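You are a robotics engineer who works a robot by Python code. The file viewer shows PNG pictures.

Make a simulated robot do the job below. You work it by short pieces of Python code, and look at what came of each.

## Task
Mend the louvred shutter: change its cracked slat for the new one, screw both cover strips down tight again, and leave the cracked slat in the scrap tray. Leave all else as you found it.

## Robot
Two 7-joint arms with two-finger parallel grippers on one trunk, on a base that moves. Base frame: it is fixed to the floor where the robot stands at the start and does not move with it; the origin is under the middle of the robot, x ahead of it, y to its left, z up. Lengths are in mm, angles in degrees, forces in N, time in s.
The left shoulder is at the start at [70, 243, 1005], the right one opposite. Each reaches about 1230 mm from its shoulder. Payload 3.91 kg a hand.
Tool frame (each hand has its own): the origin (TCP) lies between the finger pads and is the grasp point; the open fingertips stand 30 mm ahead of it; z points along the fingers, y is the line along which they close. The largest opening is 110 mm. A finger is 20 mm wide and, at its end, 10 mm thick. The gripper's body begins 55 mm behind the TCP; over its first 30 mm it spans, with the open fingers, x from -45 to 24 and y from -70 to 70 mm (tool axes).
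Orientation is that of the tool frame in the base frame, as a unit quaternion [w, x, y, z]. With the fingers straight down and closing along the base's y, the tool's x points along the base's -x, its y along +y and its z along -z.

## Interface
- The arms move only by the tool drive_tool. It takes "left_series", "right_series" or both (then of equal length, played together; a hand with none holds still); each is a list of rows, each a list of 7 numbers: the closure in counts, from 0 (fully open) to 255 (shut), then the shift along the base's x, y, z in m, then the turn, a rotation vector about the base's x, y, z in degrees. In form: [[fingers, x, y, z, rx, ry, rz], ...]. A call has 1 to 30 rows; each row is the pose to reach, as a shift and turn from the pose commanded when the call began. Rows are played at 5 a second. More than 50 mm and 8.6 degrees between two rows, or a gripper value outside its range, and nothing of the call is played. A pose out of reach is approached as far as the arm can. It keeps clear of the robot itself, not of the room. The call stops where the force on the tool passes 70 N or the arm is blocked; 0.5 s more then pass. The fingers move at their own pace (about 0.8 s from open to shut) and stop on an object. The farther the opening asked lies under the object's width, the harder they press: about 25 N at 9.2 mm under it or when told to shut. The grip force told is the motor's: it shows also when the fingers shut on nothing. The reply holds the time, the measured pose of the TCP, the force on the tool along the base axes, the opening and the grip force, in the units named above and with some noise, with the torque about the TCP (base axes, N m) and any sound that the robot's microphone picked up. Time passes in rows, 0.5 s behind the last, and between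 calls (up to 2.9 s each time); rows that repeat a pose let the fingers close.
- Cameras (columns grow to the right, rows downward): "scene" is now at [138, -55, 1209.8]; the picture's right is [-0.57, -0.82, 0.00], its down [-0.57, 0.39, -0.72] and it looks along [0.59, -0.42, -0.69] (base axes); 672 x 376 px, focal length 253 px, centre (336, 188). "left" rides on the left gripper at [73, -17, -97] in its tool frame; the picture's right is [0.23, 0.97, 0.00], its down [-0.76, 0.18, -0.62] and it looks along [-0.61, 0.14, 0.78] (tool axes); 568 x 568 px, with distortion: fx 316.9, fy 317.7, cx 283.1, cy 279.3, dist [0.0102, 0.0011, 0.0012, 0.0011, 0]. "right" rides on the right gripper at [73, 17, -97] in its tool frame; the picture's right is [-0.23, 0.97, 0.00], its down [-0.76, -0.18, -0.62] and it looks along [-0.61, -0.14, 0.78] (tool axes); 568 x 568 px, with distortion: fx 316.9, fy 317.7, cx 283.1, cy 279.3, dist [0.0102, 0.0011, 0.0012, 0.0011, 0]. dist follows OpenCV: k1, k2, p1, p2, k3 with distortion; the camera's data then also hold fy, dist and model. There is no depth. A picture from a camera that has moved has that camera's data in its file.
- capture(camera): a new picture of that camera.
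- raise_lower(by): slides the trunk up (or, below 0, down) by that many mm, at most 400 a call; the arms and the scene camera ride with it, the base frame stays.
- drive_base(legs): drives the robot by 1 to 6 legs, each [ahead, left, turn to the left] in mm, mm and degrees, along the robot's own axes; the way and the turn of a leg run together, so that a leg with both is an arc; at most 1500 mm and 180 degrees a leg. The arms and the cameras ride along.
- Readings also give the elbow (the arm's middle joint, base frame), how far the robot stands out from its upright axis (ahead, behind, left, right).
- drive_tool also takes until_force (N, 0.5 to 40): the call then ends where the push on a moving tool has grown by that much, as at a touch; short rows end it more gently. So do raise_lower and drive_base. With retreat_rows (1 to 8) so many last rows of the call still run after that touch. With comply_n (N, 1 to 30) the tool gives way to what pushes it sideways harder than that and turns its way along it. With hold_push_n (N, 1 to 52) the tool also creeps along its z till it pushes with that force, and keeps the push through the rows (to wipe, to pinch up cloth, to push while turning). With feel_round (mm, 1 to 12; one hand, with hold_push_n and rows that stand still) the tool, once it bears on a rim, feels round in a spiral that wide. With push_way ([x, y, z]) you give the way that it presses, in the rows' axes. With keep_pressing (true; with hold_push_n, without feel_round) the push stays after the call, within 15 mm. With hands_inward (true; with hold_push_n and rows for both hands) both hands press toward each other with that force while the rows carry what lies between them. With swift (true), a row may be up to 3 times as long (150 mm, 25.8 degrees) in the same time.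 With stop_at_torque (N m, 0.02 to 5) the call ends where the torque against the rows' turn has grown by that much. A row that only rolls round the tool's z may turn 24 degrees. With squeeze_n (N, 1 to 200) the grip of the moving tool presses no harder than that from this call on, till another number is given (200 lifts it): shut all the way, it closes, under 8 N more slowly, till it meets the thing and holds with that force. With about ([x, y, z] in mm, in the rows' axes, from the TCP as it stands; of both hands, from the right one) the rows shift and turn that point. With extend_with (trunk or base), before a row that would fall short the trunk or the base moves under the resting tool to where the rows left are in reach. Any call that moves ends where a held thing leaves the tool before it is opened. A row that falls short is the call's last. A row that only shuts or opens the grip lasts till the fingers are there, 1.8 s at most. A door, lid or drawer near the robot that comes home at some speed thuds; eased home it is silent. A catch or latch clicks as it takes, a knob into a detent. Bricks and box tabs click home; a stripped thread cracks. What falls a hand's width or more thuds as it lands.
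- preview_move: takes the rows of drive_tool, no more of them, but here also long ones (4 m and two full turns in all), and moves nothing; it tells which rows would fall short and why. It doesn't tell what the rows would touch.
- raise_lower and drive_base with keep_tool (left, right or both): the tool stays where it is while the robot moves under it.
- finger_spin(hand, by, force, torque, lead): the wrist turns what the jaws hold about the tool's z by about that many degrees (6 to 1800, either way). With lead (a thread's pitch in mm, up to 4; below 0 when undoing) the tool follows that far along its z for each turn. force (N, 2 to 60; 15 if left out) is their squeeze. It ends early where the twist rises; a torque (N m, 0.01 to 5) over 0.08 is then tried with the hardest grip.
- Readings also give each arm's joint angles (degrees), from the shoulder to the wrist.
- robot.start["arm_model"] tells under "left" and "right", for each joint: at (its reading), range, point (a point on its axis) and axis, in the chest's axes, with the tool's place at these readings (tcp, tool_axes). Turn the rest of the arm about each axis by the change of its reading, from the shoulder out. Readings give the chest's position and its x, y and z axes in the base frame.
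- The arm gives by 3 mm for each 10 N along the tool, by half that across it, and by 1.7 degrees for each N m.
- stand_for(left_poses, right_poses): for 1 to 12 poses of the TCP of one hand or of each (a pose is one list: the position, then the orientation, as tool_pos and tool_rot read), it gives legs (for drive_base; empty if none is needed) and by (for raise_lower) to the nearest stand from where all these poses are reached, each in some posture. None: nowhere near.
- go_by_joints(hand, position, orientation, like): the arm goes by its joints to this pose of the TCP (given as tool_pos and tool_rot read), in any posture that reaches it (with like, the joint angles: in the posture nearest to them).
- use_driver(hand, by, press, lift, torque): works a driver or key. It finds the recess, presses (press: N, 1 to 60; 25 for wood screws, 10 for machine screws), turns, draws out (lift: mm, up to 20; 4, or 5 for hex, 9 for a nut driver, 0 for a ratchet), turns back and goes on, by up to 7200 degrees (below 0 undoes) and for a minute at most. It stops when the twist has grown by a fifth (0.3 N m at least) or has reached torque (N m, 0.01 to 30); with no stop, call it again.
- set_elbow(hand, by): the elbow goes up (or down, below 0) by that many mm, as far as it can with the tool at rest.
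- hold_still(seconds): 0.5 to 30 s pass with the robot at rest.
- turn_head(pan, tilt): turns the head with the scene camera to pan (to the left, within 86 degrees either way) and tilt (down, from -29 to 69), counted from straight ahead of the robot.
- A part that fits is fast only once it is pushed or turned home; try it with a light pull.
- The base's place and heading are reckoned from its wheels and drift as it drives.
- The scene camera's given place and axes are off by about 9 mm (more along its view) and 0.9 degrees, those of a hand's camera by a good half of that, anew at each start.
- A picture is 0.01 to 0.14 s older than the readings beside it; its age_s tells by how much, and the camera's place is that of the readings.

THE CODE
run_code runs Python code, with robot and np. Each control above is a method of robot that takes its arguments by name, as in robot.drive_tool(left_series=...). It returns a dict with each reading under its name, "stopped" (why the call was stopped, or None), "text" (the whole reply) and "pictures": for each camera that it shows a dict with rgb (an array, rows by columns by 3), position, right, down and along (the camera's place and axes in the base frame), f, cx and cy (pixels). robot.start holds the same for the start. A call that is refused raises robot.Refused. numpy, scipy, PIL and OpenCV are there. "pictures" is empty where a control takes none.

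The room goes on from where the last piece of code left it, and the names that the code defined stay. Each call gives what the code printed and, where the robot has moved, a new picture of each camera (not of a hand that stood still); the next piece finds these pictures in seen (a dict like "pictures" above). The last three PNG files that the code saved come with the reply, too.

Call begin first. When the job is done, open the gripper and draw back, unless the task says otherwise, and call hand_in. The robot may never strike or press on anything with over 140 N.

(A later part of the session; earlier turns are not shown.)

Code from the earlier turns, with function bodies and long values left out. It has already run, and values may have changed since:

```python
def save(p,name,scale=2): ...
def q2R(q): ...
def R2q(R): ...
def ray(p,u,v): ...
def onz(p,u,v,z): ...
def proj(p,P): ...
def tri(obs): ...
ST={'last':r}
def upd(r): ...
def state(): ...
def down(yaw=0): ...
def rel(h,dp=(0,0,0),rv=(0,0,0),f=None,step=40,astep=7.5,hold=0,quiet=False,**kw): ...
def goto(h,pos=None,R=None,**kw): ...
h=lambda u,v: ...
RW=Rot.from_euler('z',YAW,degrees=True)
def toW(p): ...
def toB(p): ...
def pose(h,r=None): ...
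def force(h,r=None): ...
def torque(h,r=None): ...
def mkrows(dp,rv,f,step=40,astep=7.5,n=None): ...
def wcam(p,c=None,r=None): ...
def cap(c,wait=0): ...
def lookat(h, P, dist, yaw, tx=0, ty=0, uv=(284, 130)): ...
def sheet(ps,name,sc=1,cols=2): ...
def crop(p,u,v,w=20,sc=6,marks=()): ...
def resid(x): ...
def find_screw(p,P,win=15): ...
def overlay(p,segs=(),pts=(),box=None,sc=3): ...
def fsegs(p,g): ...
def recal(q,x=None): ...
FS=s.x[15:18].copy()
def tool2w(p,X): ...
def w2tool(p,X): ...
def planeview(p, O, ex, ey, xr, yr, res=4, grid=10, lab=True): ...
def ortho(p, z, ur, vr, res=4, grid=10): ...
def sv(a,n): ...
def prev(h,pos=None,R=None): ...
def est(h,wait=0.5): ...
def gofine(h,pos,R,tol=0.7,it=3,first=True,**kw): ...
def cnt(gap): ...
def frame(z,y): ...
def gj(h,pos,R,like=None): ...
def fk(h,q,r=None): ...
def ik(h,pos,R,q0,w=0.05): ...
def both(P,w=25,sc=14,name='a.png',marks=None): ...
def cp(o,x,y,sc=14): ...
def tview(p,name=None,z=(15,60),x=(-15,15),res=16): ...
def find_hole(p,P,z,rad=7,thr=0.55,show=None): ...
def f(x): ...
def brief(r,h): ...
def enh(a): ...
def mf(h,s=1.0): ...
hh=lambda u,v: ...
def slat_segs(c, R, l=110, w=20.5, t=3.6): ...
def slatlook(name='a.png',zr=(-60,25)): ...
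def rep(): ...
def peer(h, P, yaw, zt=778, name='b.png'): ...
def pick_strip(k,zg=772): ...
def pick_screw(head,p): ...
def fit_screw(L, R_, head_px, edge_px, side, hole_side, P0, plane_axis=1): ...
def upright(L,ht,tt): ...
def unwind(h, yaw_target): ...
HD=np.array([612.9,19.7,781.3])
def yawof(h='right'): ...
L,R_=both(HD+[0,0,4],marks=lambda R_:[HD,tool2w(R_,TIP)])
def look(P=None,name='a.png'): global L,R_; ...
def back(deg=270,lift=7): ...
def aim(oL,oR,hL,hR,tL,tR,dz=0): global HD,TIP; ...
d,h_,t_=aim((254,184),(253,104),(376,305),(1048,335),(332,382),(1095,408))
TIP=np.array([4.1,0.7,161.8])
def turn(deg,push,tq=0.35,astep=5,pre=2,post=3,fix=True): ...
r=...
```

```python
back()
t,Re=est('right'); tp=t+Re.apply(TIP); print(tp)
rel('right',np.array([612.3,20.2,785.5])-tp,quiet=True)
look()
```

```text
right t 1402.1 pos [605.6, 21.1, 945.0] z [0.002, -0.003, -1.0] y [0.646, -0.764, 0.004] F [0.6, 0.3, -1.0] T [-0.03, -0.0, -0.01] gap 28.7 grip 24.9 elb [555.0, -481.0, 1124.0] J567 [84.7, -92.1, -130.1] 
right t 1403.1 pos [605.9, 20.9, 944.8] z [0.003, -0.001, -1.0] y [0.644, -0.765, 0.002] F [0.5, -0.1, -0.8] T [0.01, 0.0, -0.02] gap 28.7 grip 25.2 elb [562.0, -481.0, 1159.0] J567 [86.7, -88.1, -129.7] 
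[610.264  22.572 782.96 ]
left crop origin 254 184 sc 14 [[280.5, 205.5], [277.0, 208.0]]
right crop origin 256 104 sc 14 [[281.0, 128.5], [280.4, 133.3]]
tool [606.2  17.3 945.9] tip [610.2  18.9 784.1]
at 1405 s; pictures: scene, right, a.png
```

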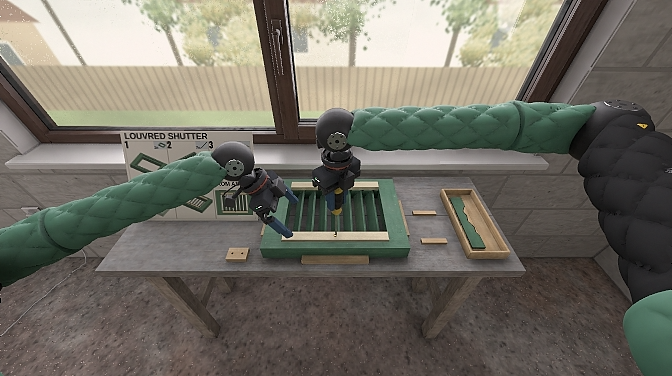

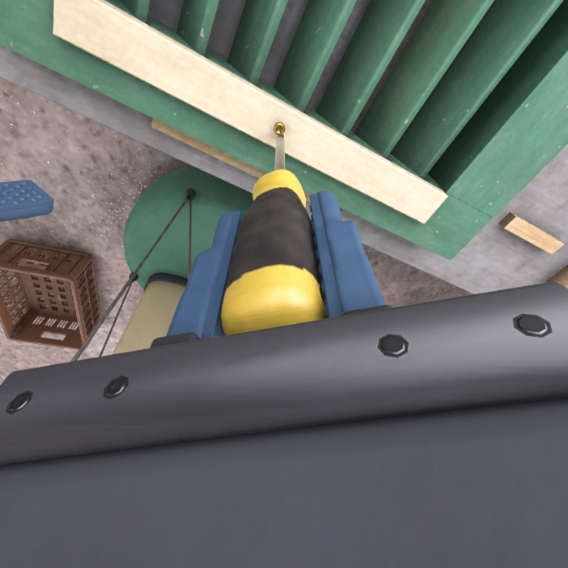

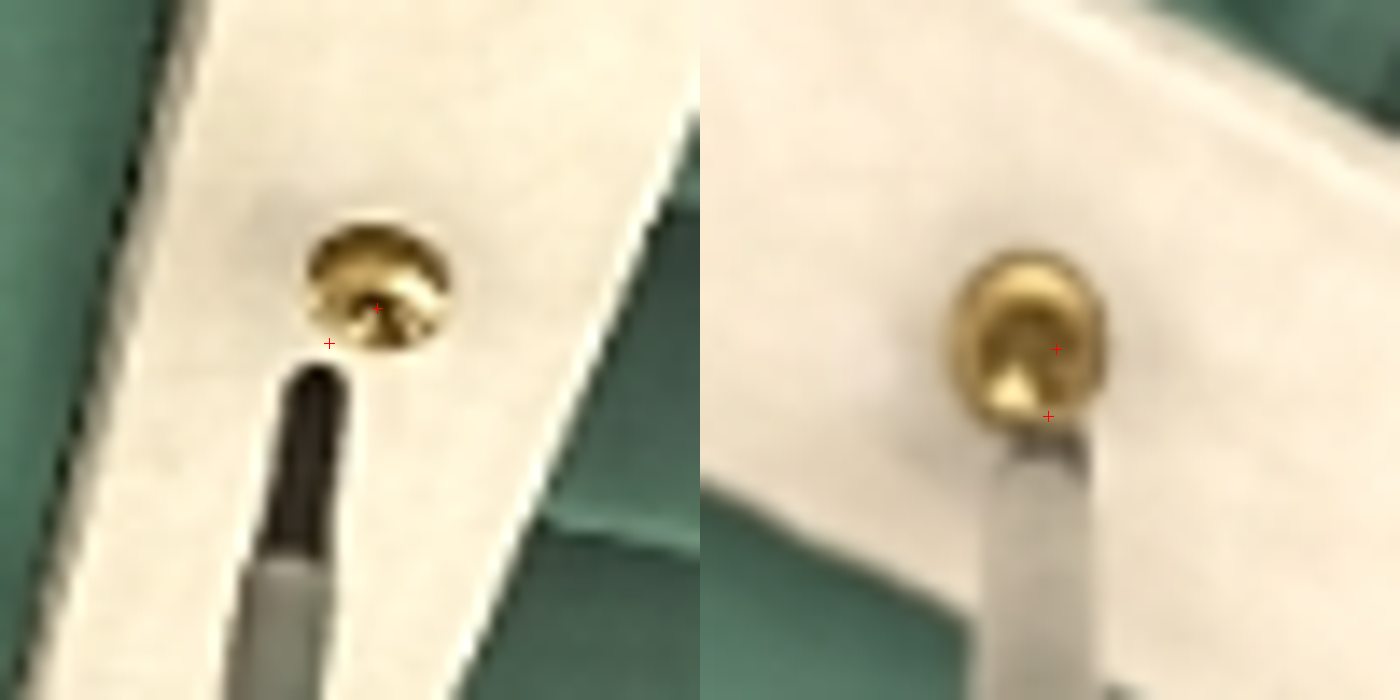

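```python
d,h_,t_=aim((254,184),(256,104),(380,286),(1026,342),(318,362),(1050,428))
rel('right',(d[0],d[1],0.5))
look()
```

```text
head (array([612.536,  21.394, 780.837]), [0.14, 0.14]) tip (array([609.869,  18.651, 785.354]), [0.18, 0.18]) tip in tool [  3.65   0.65 160.52] tip px (280.5, 134.07142857142858)
d [ 2.67  2.74 -4.52]
right t 1405.1 pos [608.5, 20.3, 946.5] z [0.002, -0.003, -1.0] y [0.646, -0.764, 0.004] F [-0.1, 0.4, -0.8] T [0.01, -0.04, 0.02] gap 28.7 grip 25.2 elb [563.0, -481.0, 1161.0] J567 [86.9, -88.3, -130.1] 
left crop origin 255 184 sc 14 [[280.6, 205.5], [280.6, 207.5]]
right crop origin 257 109 sc 14 [[282.2, 133.2], [280.4, 133.3]]
tool [608.9  19.7 946.2] tip [612.9  21.3 784.4]
at 1406 s; pictures: scene, a.png
```

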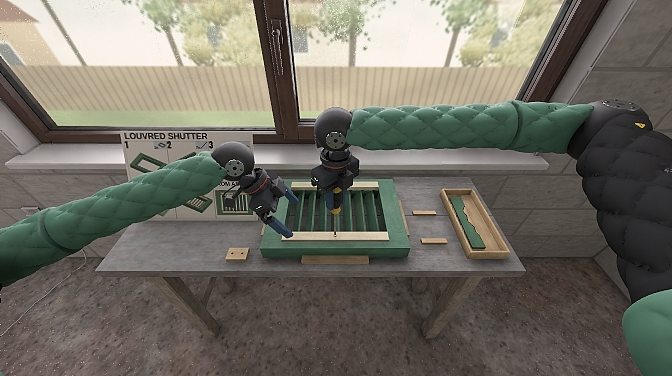

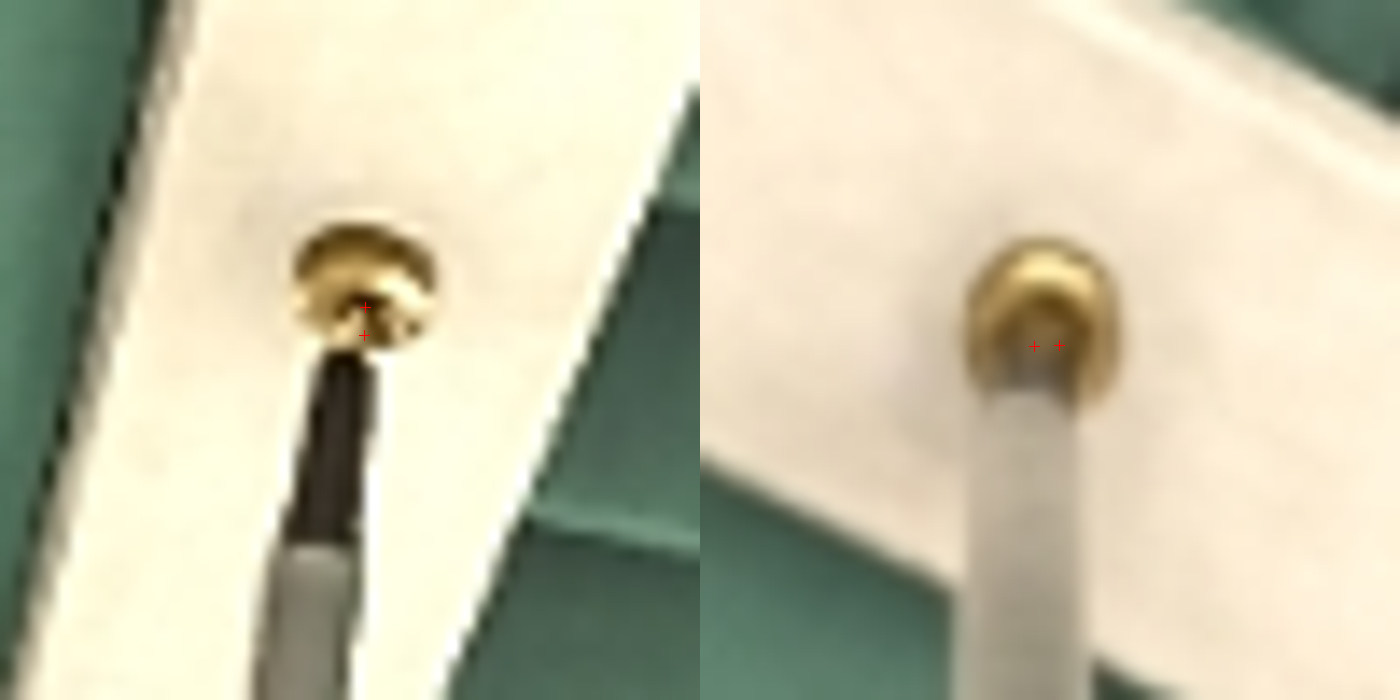

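```python
TIP=np.array([3.7,0.6,161.3])
rel('right',(0.4,-0.2,0),quiet=True)
rel('right',(0,0,-8),step=1,until_force=4)
turn(0,10,pre=5)
for i in range(6):
    r=turn(-45,15 if i==0 else 24,tq=0.3,astep=3)
    if r['stopped'] or abs(torque('right')[2])>0.12: break
look(name='c.png')
```

```text
right t 1408.4 pos [608.7, 18.5, 940.7] z [0.002, -0.003, -1.0] y [0.646, -0.764, 0.004] F [0.1, -0.1, -1.2] T [-0.02, 0.0, -0.01] gap 28.7 grip 24.8 elb [561.0, -483.0, 1155.0] J567 [86.4, -88.1, -130.2] STOP stopped in row 8 (right hand): the force on the tool changed
right t 1410.1 pos [608.7, 18.1, 940.4] z [0.0, 0.0, -1.0] y [0.646, -0.764, 0.0] F [0.2, -0.8, 8.7] T [-0.08, 0.07, 0.02] gap 28.7 grip 24.4 elb [562.0, -484.0, 1154.0] J567 [86.4, -88.0, -130.4] 
  yaw -139.8 tip [611.9  20.1 779.1] meanF [-0.66, -0.6, 8.43]
right t 1417.5 pos [609.3, 20.8, 939.2] z [0.002, -0.002, -1.0] y [-0.086, -0.996, 0.001] F [-1.5, -0.0, 12.6] T [-0.12, 0.06, 0.07] gap 28.7 grip 24.9 elb [559.0, -480.0, 1140.0] J567 [85.6, -89.5, -85.6] 
  yaw 175.1 tip [613.3  19.6 777.9] meanF [-0.26, -0.66, 13.61]
right t 1420.3 pos [610.2, 22.3, 940.9] z [0.0, -0.004, -1.0] y [-0.277, -0.961, 0.004] F [-0.1, 1.3, 1.0] T [0.03, -0.05, -0.01] gap 28.7 grip 25.2 elb [556.0, -481.0, 1136.0] J567 [85.5, -90.3, -74.2] STOP stopped in row 7 (right hand): the torque grew by the amount
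  yaw 163.9 tip [613.6  20.  779.6] meanF None
left crop origin 254 184 sc 14 [[280.4, 205.3], [281.3, 202.9]]
right crop origin 255 112 sc 14 [[280.6, 135.6], [280.4, 134.0]]
tool [609.9  21.6 939.9] tip [613.4  19.6 778.6]
at 1421 s; pictures: scene, right, c.png
```

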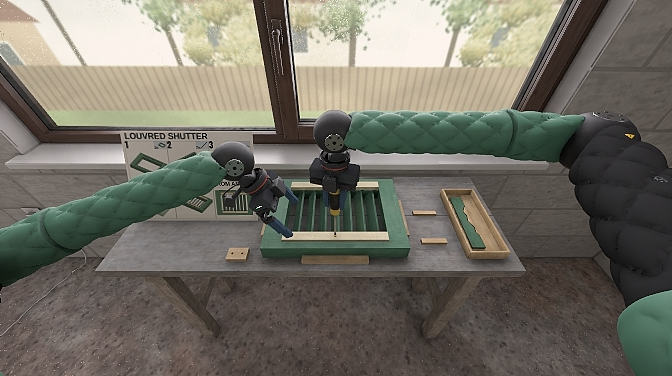

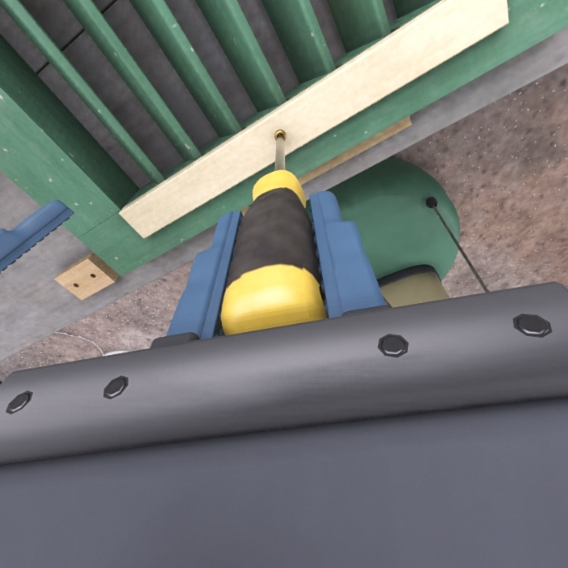

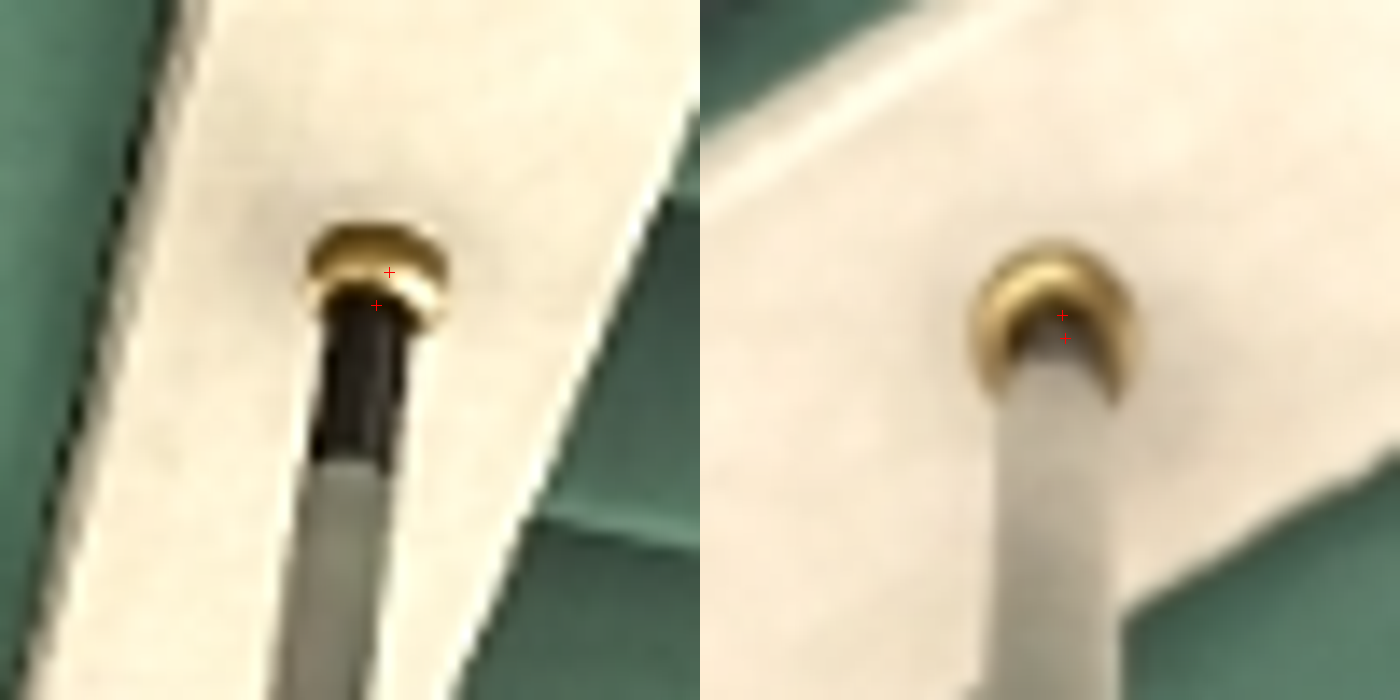

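```python
def probe(push=25,lim=0.45,st=2,n=14):
    p,R=pose('right'); ab=RW.apply(R.apply(TIP)).tolist()
    out=[]
    turn(0,push,pre=7,fix=False)
    for i in range(n):
        rows=[[255,0,0,0,0,0,-st]]*4
        r=upd(robot.drive_tool(right_series=rows,about=ab,hold_push_n=push,push_way=[0,0,-1]))
        T=torque('right'); p,R=pose('right')
        print(i,'yaw',round(yawof(),1),'T',T.round(2),'F',r.get('right_mean force'),'z',p[2].round(1),r['stopped'],[l for l in r['text'].split('\n') if 'sound' in l or 'heard' in l])
        if abs(T[2])>lim or r['stopped']: break
probe(lim=0.38)
```

```text
right t 1423.0 pos [610.6, 22.1, 939.8] z [-0.002, -0.008, -1.0] y [-0.275, -0.961, 0.008] F [-0.7, -1.0, 24.0] T [-0.2, 0.16, 0.11] gap 28.7 grip 25.3 elb [562.0, -478.0, 1137.0] J567 [85.5, -90.5, -74.5] 
  yaw 164.0 tip [613.7  19.2 778.5] meanF [-1.26, -0.33, 21.7]
0 yaw 162.2 T [-0.22  0.13  0.23] F [-1.28, -0.34, 23.45] z 939.7 None []
1 yaw 160.4 T [-0.2   0.22  0.23] F [-1.0, 0.27, 24.98] z 940.0 None []
2 yaw 158.3 T [-0.17  0.16  0.18] F [-0.98, -0.34, 23.99] z 939.5 None []
3 yaw 156.3 T [-0.27  0.07  0.26] F [-1.13, -0.71, 24.43] z 939.8 None []
4 yaw 154.1 T [-0.2   0.03  0.27] F [-0.88, -0.43, 24.51] z 939.4 None []
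5 yaw 152.5 T [-0.15 -0.01  0.21] F [-0.47, -1.42, 24.21] z 940.3 None []
6 yaw 150.3 T [-0.32  0.04  0.27] F [-0.72, -1.47, 24.61] z 940.1 None []
7 yaw 148.4 T [-0.27  0.1   0.26] F [-0.96, -0.82, 24.67] z 940.6 None []
8 yaw 146.7 T [-0.38  0.06  0.33] F [-0.87, -1.09, 24.58] z 940.5 None []
9 yaw 144.5 T [-0.38 -0.03  0.29] F [-1.26, -1.38, 24.0] z 940.4 None []
10 yaw 142.3 T [-0.1  -0.04  0.26] F [-0.65, -1.05, 23.71] z 940.3 None []
11 yaw 140.7 T [-0.22 -0.03  0.43] F [-0.24, -1.17, 23.96] z 940.2 None []
at 1436 s; pictures: scene, right
```

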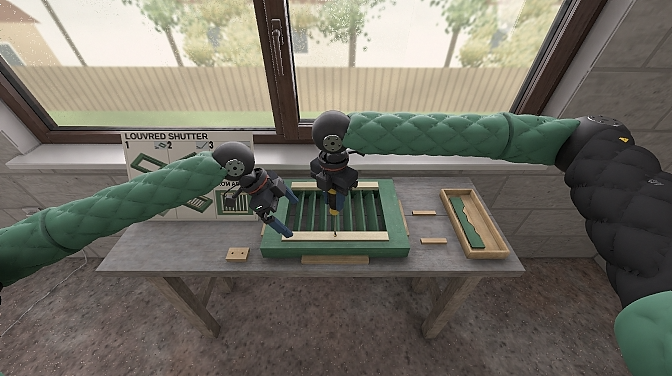

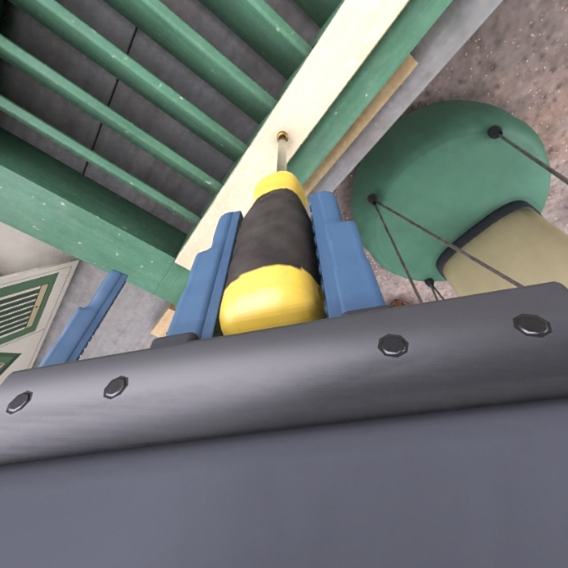

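```python
print(ST['last']['right_finger_gap'])
look(name='c.png'); brief(ST['last'],'right')
```

```text
28.9
left crop origin 255 184 sc 14 [[280.8, 205.3], [283.8, 203.8]]
right crop origin 258 113 sc 14 [[283.0, 136.8], [280.4, 134.0]]
tool [611.3  23.9 940.4] tip [615.4  19.7 779.2]
right t 1436.5 pos [610.9, 23.7, 940.2] z [0.011, -0.008, -1.0] y [-0.637, -0.771, -0.001] F [0.4, -0.8, 25.0] T [-0.21, -0.04, 0.34] gap 28.9 grip 24.8 elb [560.0, -476.0, 1127.0] J567 [84.4, -91.4, -50.9]
at 1437 s; pictures: scene, c.png
```

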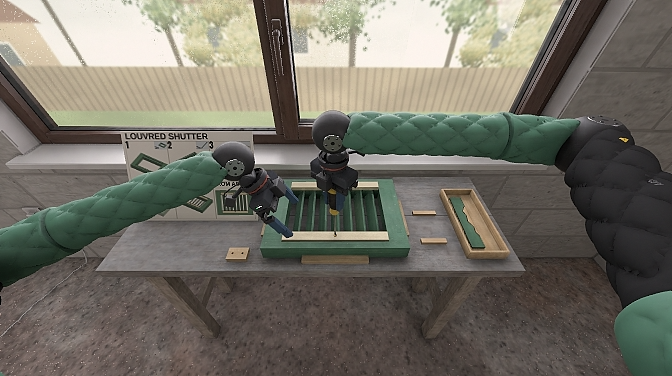

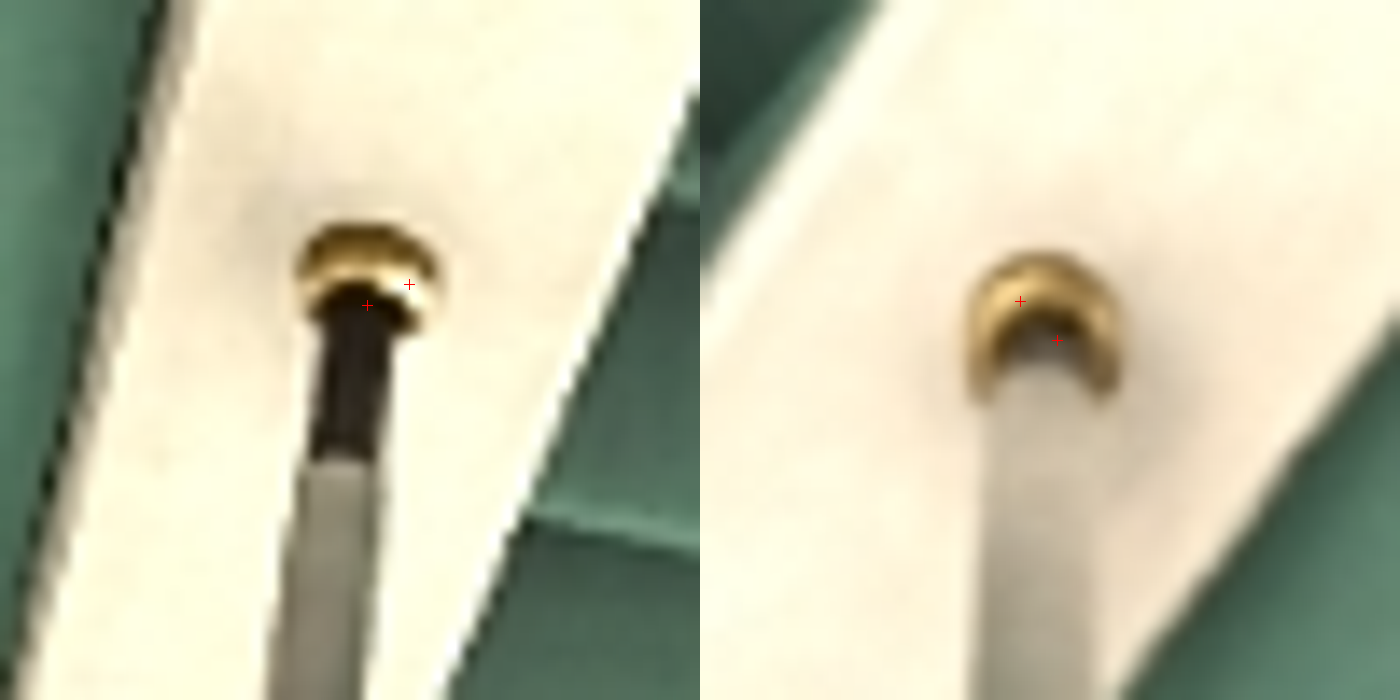

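```python
TIP=np.array([1.6,1.5,161.3])
def probe(push=25,lim=0.45,st=2,n=14,first=True):
    if first: turn(0,push,pre=7,fix=False)
    for i in range(n):
        p,R=pose('right'); ab=RW.apply(R.apply(TIP)).tolist()
        F=ST['last'].get('right_mean force'); s=np.zeros(3)
        if F is not None and F[2]>3: s[:2]=np.clip(0.3*np.array(F[:2]),-0.5,0.5)/1000
        rows=[[255,*s.tolist(),0,0,-st]]*4
        r=upd(robot.drive_tool(right_series=rows,about=ab,hold_push_n=push,push_way=[0,0,-1]))
        T=torque('right'); p,R=pose('right')
        print(i,'yaw',round(yawof(),1),'T',T.round(2),'F',r.get('right_mean force'),'z',p[2].round(1),'gap',r['right_finger_gap'],r['stopped'],[l for l in r['text'].split('\n') if 'sound' in l or 'heard' in l or 'crack' in l])
        if abs(T[2])>lim or r['stopped']: break
probe(push=27,lim=0.5,st=2.5,n=8,first=False)
look(name='c.png'); brief(ST['last'],'right')
```

```text
0 yaw 138.2 T [-0.32  0.03  0.47] F [-0.72, -1.45, 26.07] z 940.1 gap 28.9 None []
1 yaw 135.5 T [-0.24  0.02  0.44] F [-0.89, -0.66, 25.83] z 940.1 gap 28.9 None []
2 yaw 133.1 T [-0.17  0.08  0.53] F [-0.96, -0.85, 26.34] z 939.7 gap 28.9 None []
left crop origin 255 184 sc 14 [[280.7, 205.3], [280.5, 203.2]]
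right crop origin 255 115 sc 14 [[281.0, 139.1], [282.1, 136.6]]
tool [612.7  21.4 939.6] tip [612.6  18.3 778.3]
right t 1440.1 pos [612.5, 20.8, 939.7] z [-0.001, -0.006, -1.0] y [-0.73, -0.683, 0.005] F [-0.5, -1.5, 24.8] T [-0.15, 0.09, 0.43] gap 28.9 grip 24.4 elb [559.0, -475.0, 1125.0] J567 [84.6, -91.7, -43.8]
at 1440 s; pictures: scene, right, c.png
```

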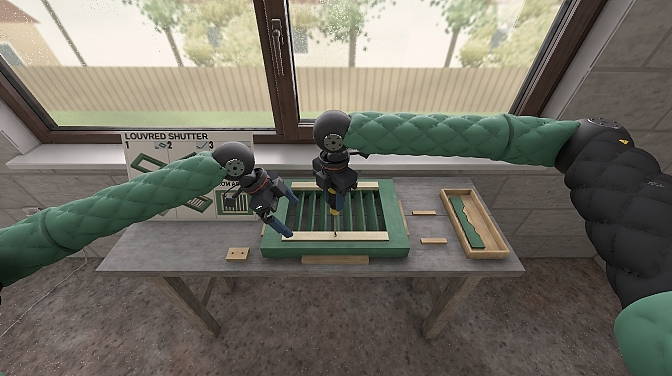

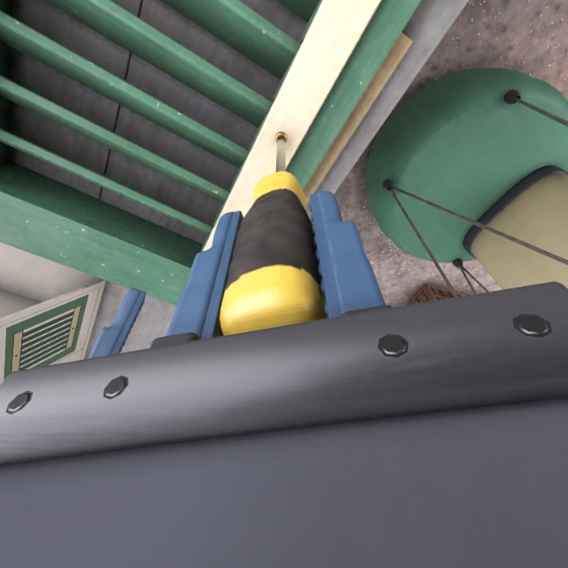

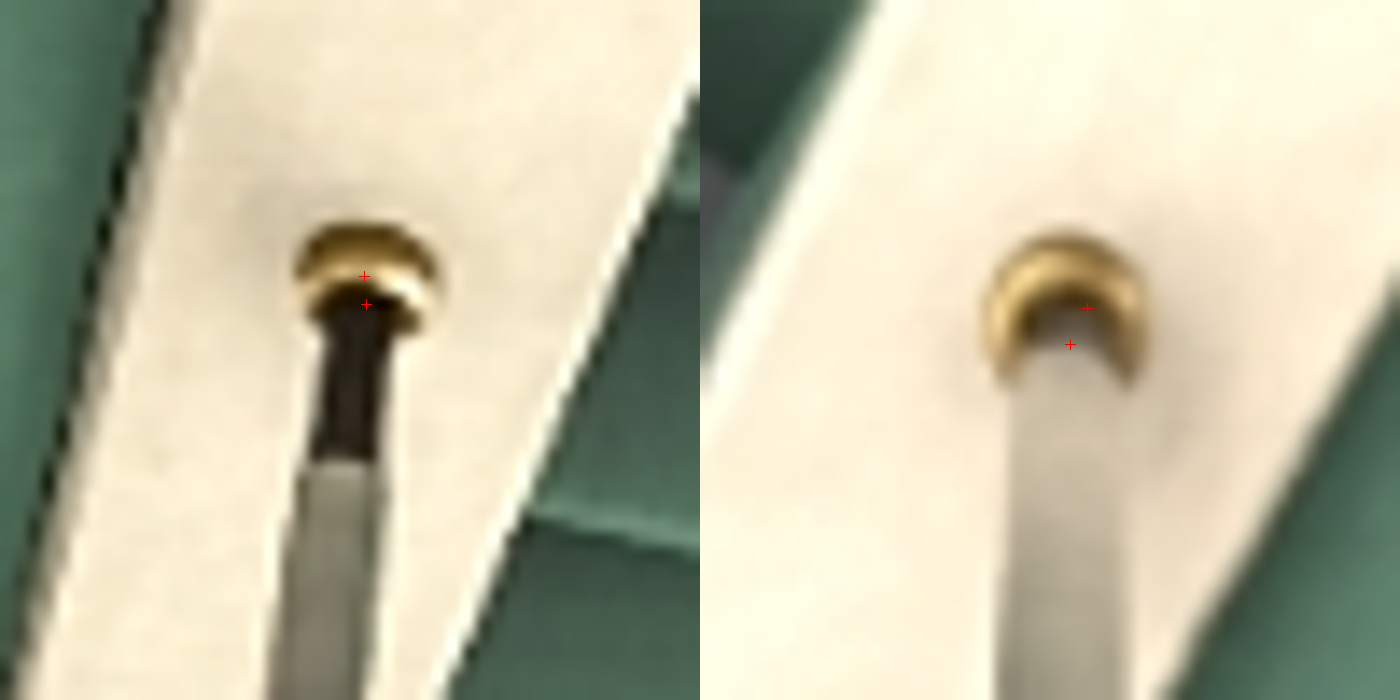

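```python
probe(push=28,lim=0.58,st=2.5,n=2,first=False)
# ease the twist, then the push
p,R=pose('right'); ab=RW.apply(R.apply(TIP)).tolist()
r=upd(robot.drive_tool(right_series=[[255,0,0,0,0,0,1.5]]*3,about=ab)); brief(r,'right')
rel('right',(0,0,22),step=3)
look(name='c.png')
```

```text
0 yaw 130.6 T [-0.22  0.05  0.4 ] F [-0.89, -0.19, 27.81] z 939.1 gap 28.9 None []
1 yaw 127.9 T [-0.11  0.06  0.27] F [-0.84, -0.51, 28.05] z 940.4 gap 29.2 None []
right t 1442.9 pos [611.6, 22.0, 939.6] z [0.002, -0.001, -1.0] y [-0.783, -0.623, -0.001] F [-0.2, -0.8, 25.4] T [-0.01, 0.05, -0.05] gap 29.0 grip 24.9 elb [558.0, -480.0, 1124.0] J567 [84.3, -91.6, -39.5] 
right t 1444.8 pos [611.2, 20.6, 951.1] z [0.002, -0.001, -1.0] y [-0.78, -0.626, -0.001] F [-0.2, 0.0, -0.8] T [0.04, 0.01, 0.02] gap 29.0 grip 25.3 elb [560.0, -479.0, 1129.0] J567 [85.5, -92.4, -39.3] 
left crop origin 255 184 sc 14 [[280.5, 205.3], [277.3, 213.6]]
right crop origin 254 110 sc 14 [[279.5, 134.4], [282.1, 136.6]]
tool [611.3  20.6 950.9] tip [611.2  18.3 789.6]
at 1445 s; pictures: scene, right, c.png
```

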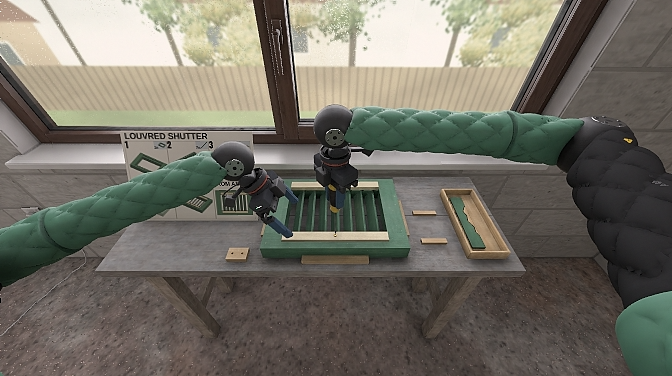

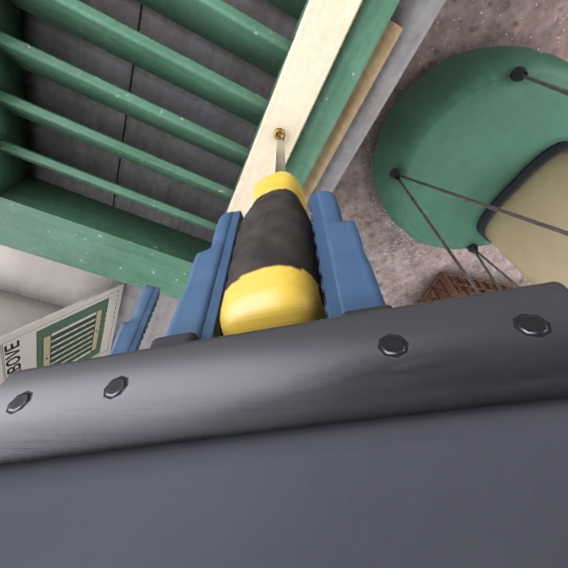

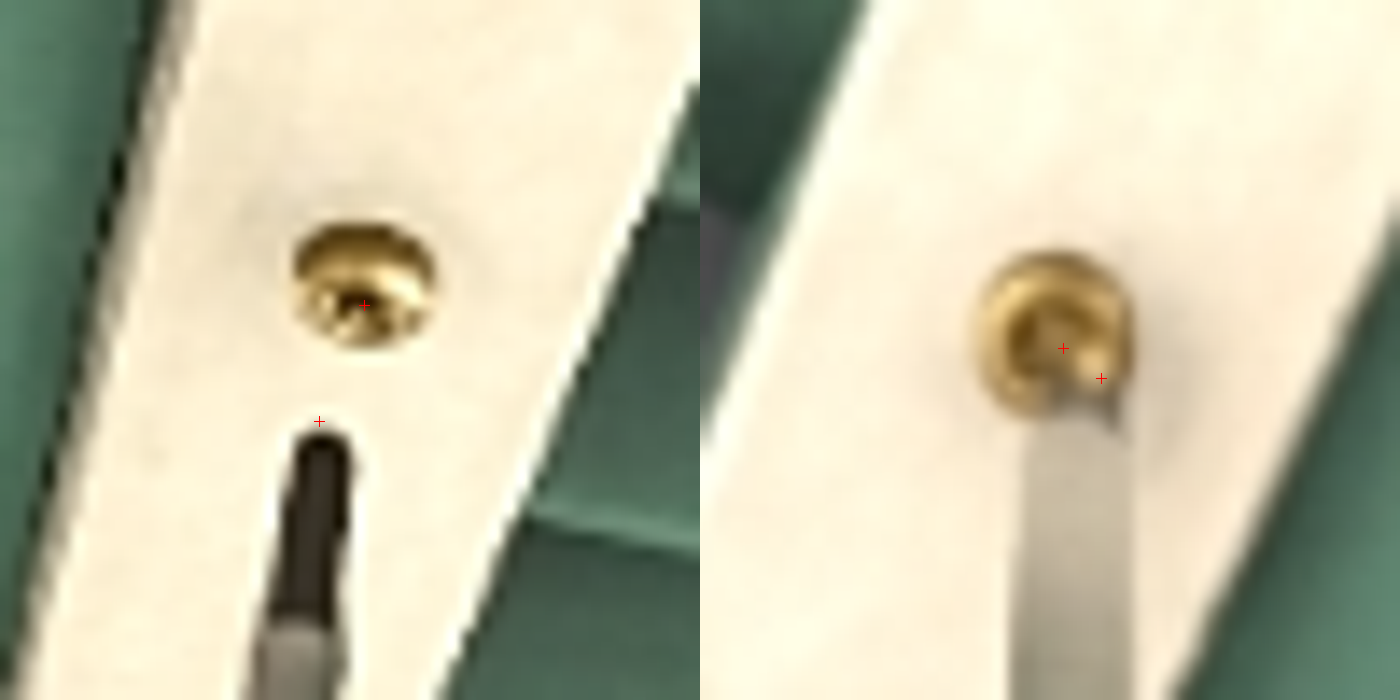

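```python
d,h_,t_=aim((255,184),(254,110),(365,283),(1052,333),(324,428),(1086,392))
TIP=t_
rel('right',(d[0],d[1],-4))
look()
```

```text
head (array([613.226,  19.585, 779.471]), [0.43, 0.43]) tip (array([611.607,  19.078, 790.44 ]), [0.14, 0.14]) tip in tool [  1.28   0.71 160.42] tip px (281.07142857142856, 137.5)
d [  1.62   0.51 -10.97]
right t 1446.0 pos [613.6, 21.8, 947.7] z [0.002, -0.001, -1.0] y [-0.78, -0.626, -0.001] F [0.0, 0.0, -0.6] T [0.03, 0.01, 0.0] gap 29.0 grip 25.1 elb [559.0, -477.0, 1125.0] J567 [85.1, -92.2, -39.5] 
left crop origin 254 184 sc 14 [[280.5, 205.4], [281.9, 209.6]]
right crop origin 258 112 sc 14 [[283.6, 135.8], [281.2, 137.6]]
tool [614.1  22.1 946.3] tip [614.5  20.6 785.9]
at 1446 s; pictures: scene, right, a.png
```

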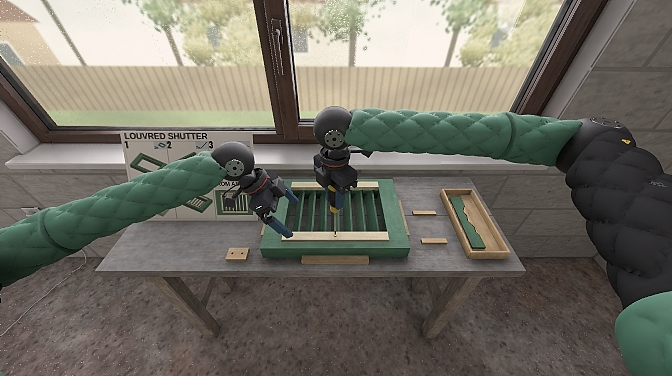

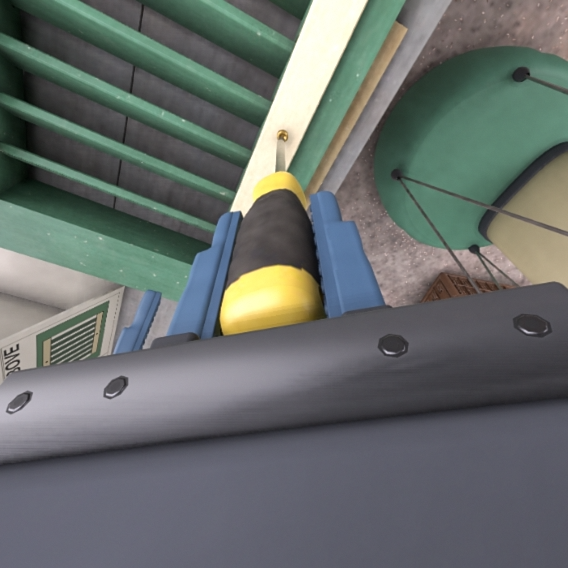

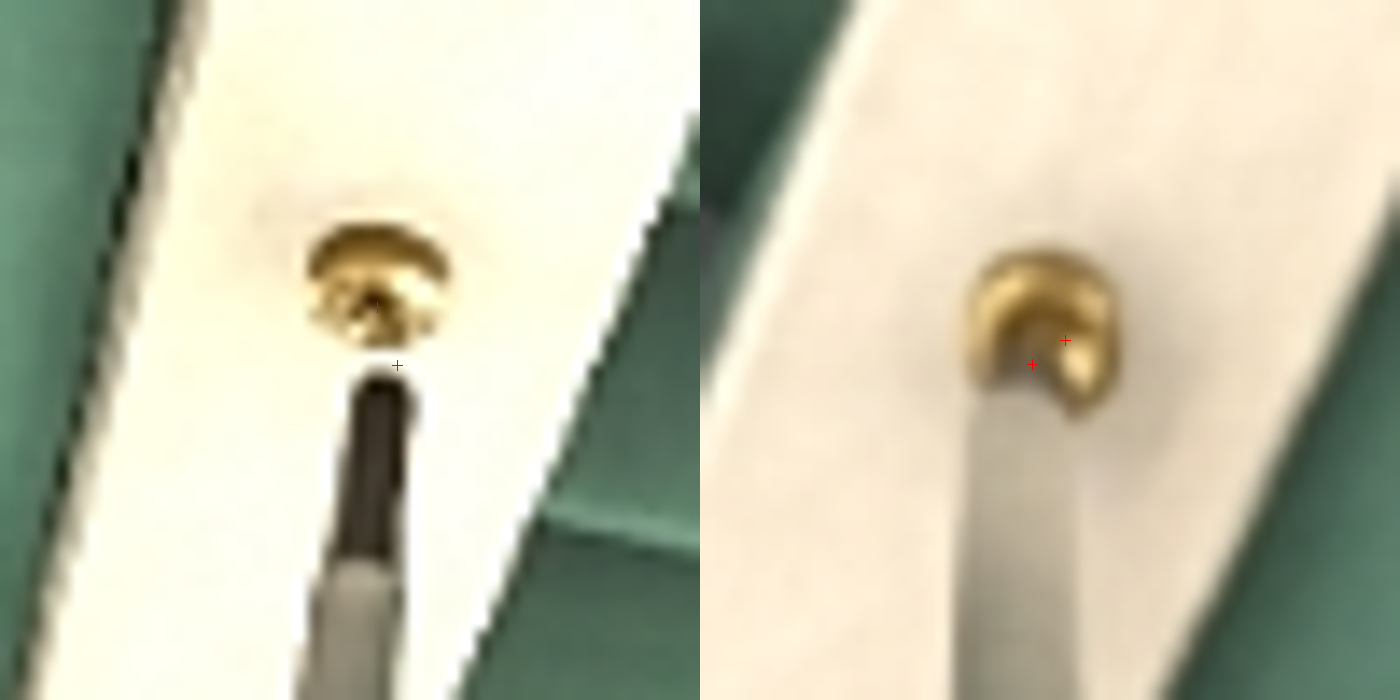

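```python
rel('right',(-0.9,-0.5,0),quiet=True)
rel('right',(0,0,-10),step=1,until_force=4)
turn(0,12,pre=5,fix=False)
turn(0,25,pre=5)
r=turn(-30,25,tq=0.3,astep=1.5); print(r['text'][-300:])
look(name='c.png')
```

```text
right t 1449.8 pos [612.4, 22.1, 938.0] z [-0.002, -0.006, -1.0] y [-0.779, -0.627, 0.005] F [0.3, 0.1, -2.0] T [0.0, -0.03, 0.03] gap 29.0 grip 24.9 elb [558.0, -477.0, 1123.0] J567 [84.6, -92.2, -39.5] STOP stopped in row 10 (right hand): the force on the tool change
right t 1451.7 pos [612.5, 22.3, 938.0] z [-0.005, -0.009, -1.0] y [-0.776, -0.63, 0.009] F [-1.1, 0.7, 10.2] T [-0.07, 0.09, 0.04] gap 29.0 grip 24.8 elb [558.0, -479.0, 1120.0] J567 [84.6, -92.3, -39.8] 
  yaw 129.1 tip [612.1  19.4 777.6] meanF [-0.75, 0.32, 10.82]
right t 1453.7 pos [612.3, 22.6, 938.0] z [-0.002, -0.008, -1.0] y [-0.775, -0.633, 0.006] F [-0.5, -0.4, 23.3] T [-0.13, 0.17, 0.23] gap 29.0 grip 25.3 elb [559.0, -475.0, 1122.0] J567 [84.5, -92.4, -40.1] 
  yaw 129.2 tip [612.2  20.  777.6] meanF [-0.68, -0.2, 23.82]
right t 1455.1 pos [610.9, 22.6, 939.4] z [0.002, -0.007, -1.0] y [-0.785, -0.619, 0.002] F [-0.3, -0.1, 0.1] T [0.02, -0.03, 0.01] gap 29.0 grip 25.1 elb [558.0, -475.0, 1121.0] J567 [84.2, -92.5, -38.7] STOP stopped in row 5 (right hand): the torque grew by the amount
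  yaw 128.3 tip [611.5  20.1 779. ] meanF None
.0, 762.0, 555.0]
chest position: [19.2, 154.4, 1172.6]
chest axes: [[0.9345, -0.356, -0.0093], [0.356, 0.9345, -0.0018], [0.0093, -0.0016, 1.0]]
head pan, tilt: [0.0, 42.0]
stops so far: 1
stopped in row 5 (right hand): the torque grew by the amount asked; the commanded pose is now the measured one
left crop origin 254 184 sc 14 [[280.3, 205.3], [280.0, 203.1]]
right crop origin 255 113 sc 14 [[280.7, 137.5], [281.2, 137.6]]
tool [611.1  22.8 939.7] tip [612.3  20.  779.3]
at 1456 s; pictures: scene, right, c.png
```

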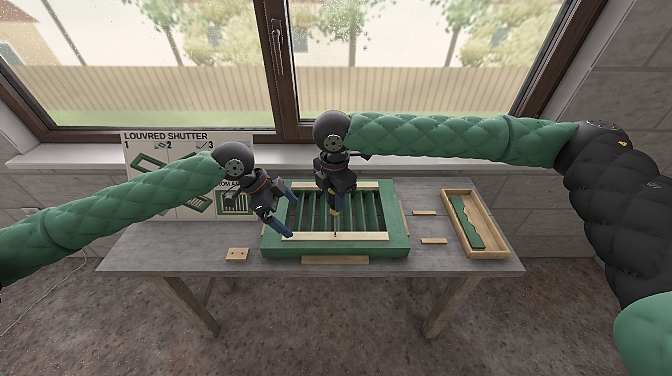

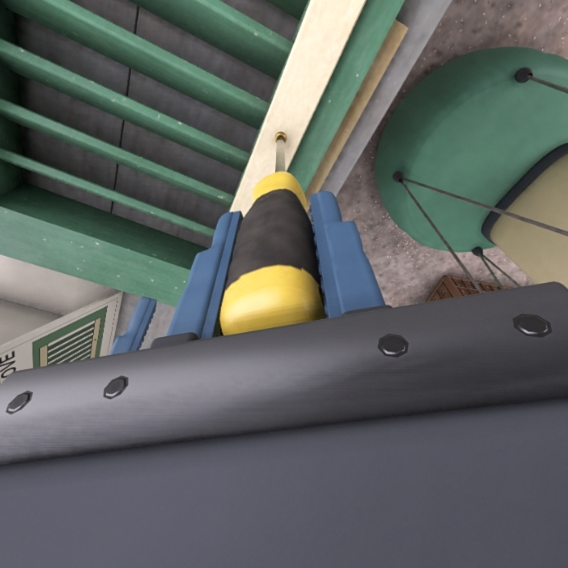

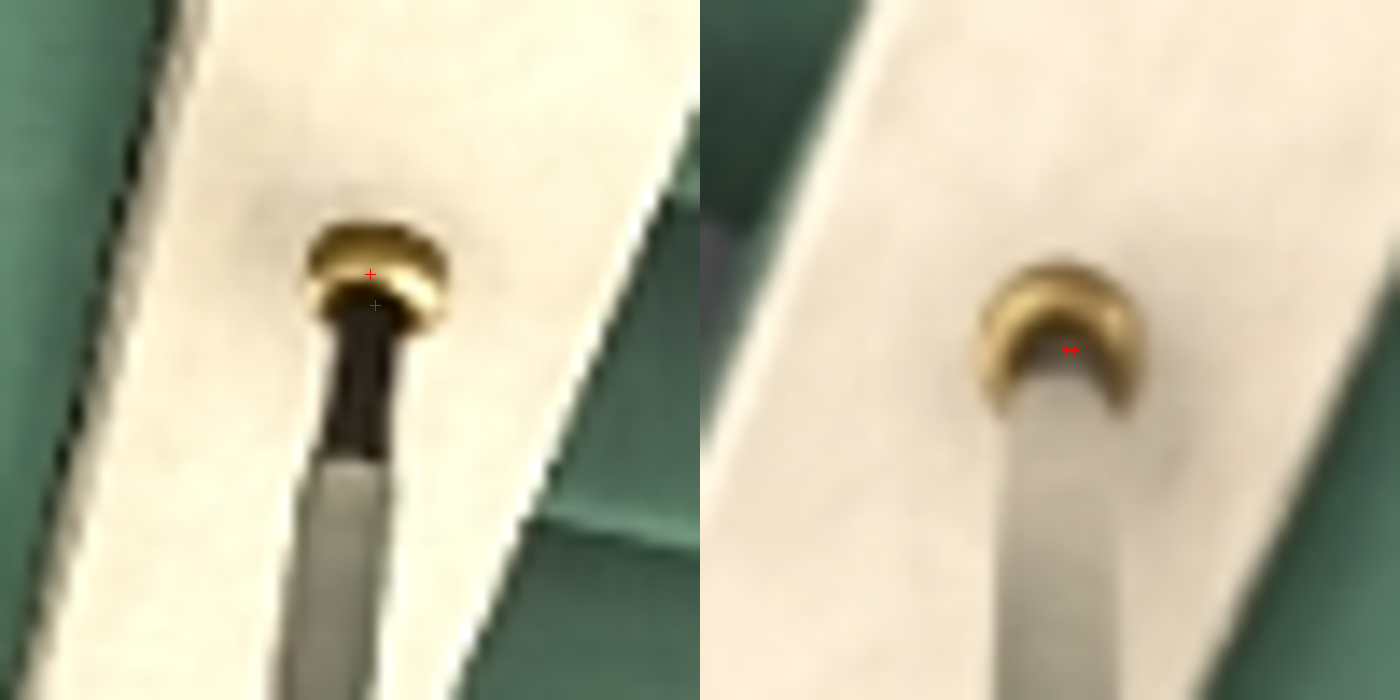

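```python
rel('right',(0,0,15),step=3,quiet=True)
rel('right',(0,0,35),quiet=True)
HDF=np.array([844.8,22.2,785.])
R220=down(220)
goto('right',HDF+[0,0,35]-R220.apply(TIP),R220)
pl,Rl=lookat('left',FS+[0,0,10],290,-40,0,-30,(284,215)); pl=pl+[-20,15,0]; print(FS,pl,pose('left')[0])
```

```text
right t 1460.7 pos [844.0, 22.0, 978.2] z [0.003, -0.001, -1.0] y [0.643, -0.766, 0.002] F [0.4, -0.0, -0.3] T [0.02, 0.02, 0.01] gap 29.0 grip 24.9 elb [590.0, -414.0, 1159.0] J567 [87.3, -92.3, -155.1] 
[844.258  21.893 777.912] [716.529 109.836 898.626] [600.179 150.449 898.3  ]
at 1461 s; pictures: scene, right
```

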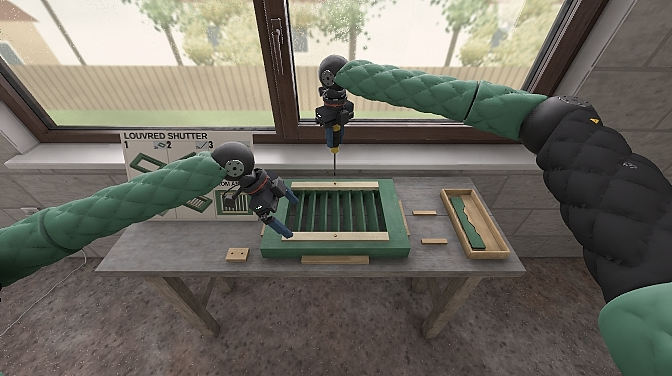

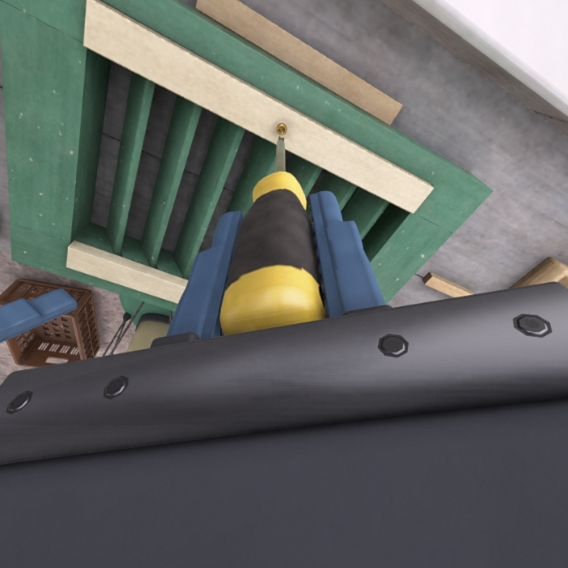

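```python
prev('left',pl,Rl)
goto('left',pl,Rl)
HD=HDF.copy()
gofine('right',HD+[0,0,10]-R220.apply(TIP),R220)
look()
```

```text
left every row is in reach
left t 1462.5 pos [714.5, 109.4, 899.6] z [0.38, -0.319, -0.868] y [0.641, 0.768, -0.002] F [0.2, -0.5, 0.2] T [0.04, -0.01, 0.01] gap 110.1 grip 0.1 elb [416.0, 601.0, 951.0] J567 [56.4, -78.6, 27.3] 
right at [844.5, 22.4, 954.8] err [-1.2, -0.5, 0.7] [0.14, -0.05, -0.39] F [0.1, -0.4, -1.8] gap 29.0
left crop origin 253 203 sc 14 [[279.0, 224.8], [278.7, 233.7]]
right crop origin 255 112 sc 14 [[280.9, 135.7], [281.2, 137.6]]
tool [844.5  22.6 954.7] tip [845.8  22.4 794.3]
at 1466 s; pictures: scene, right, left, a.png
```

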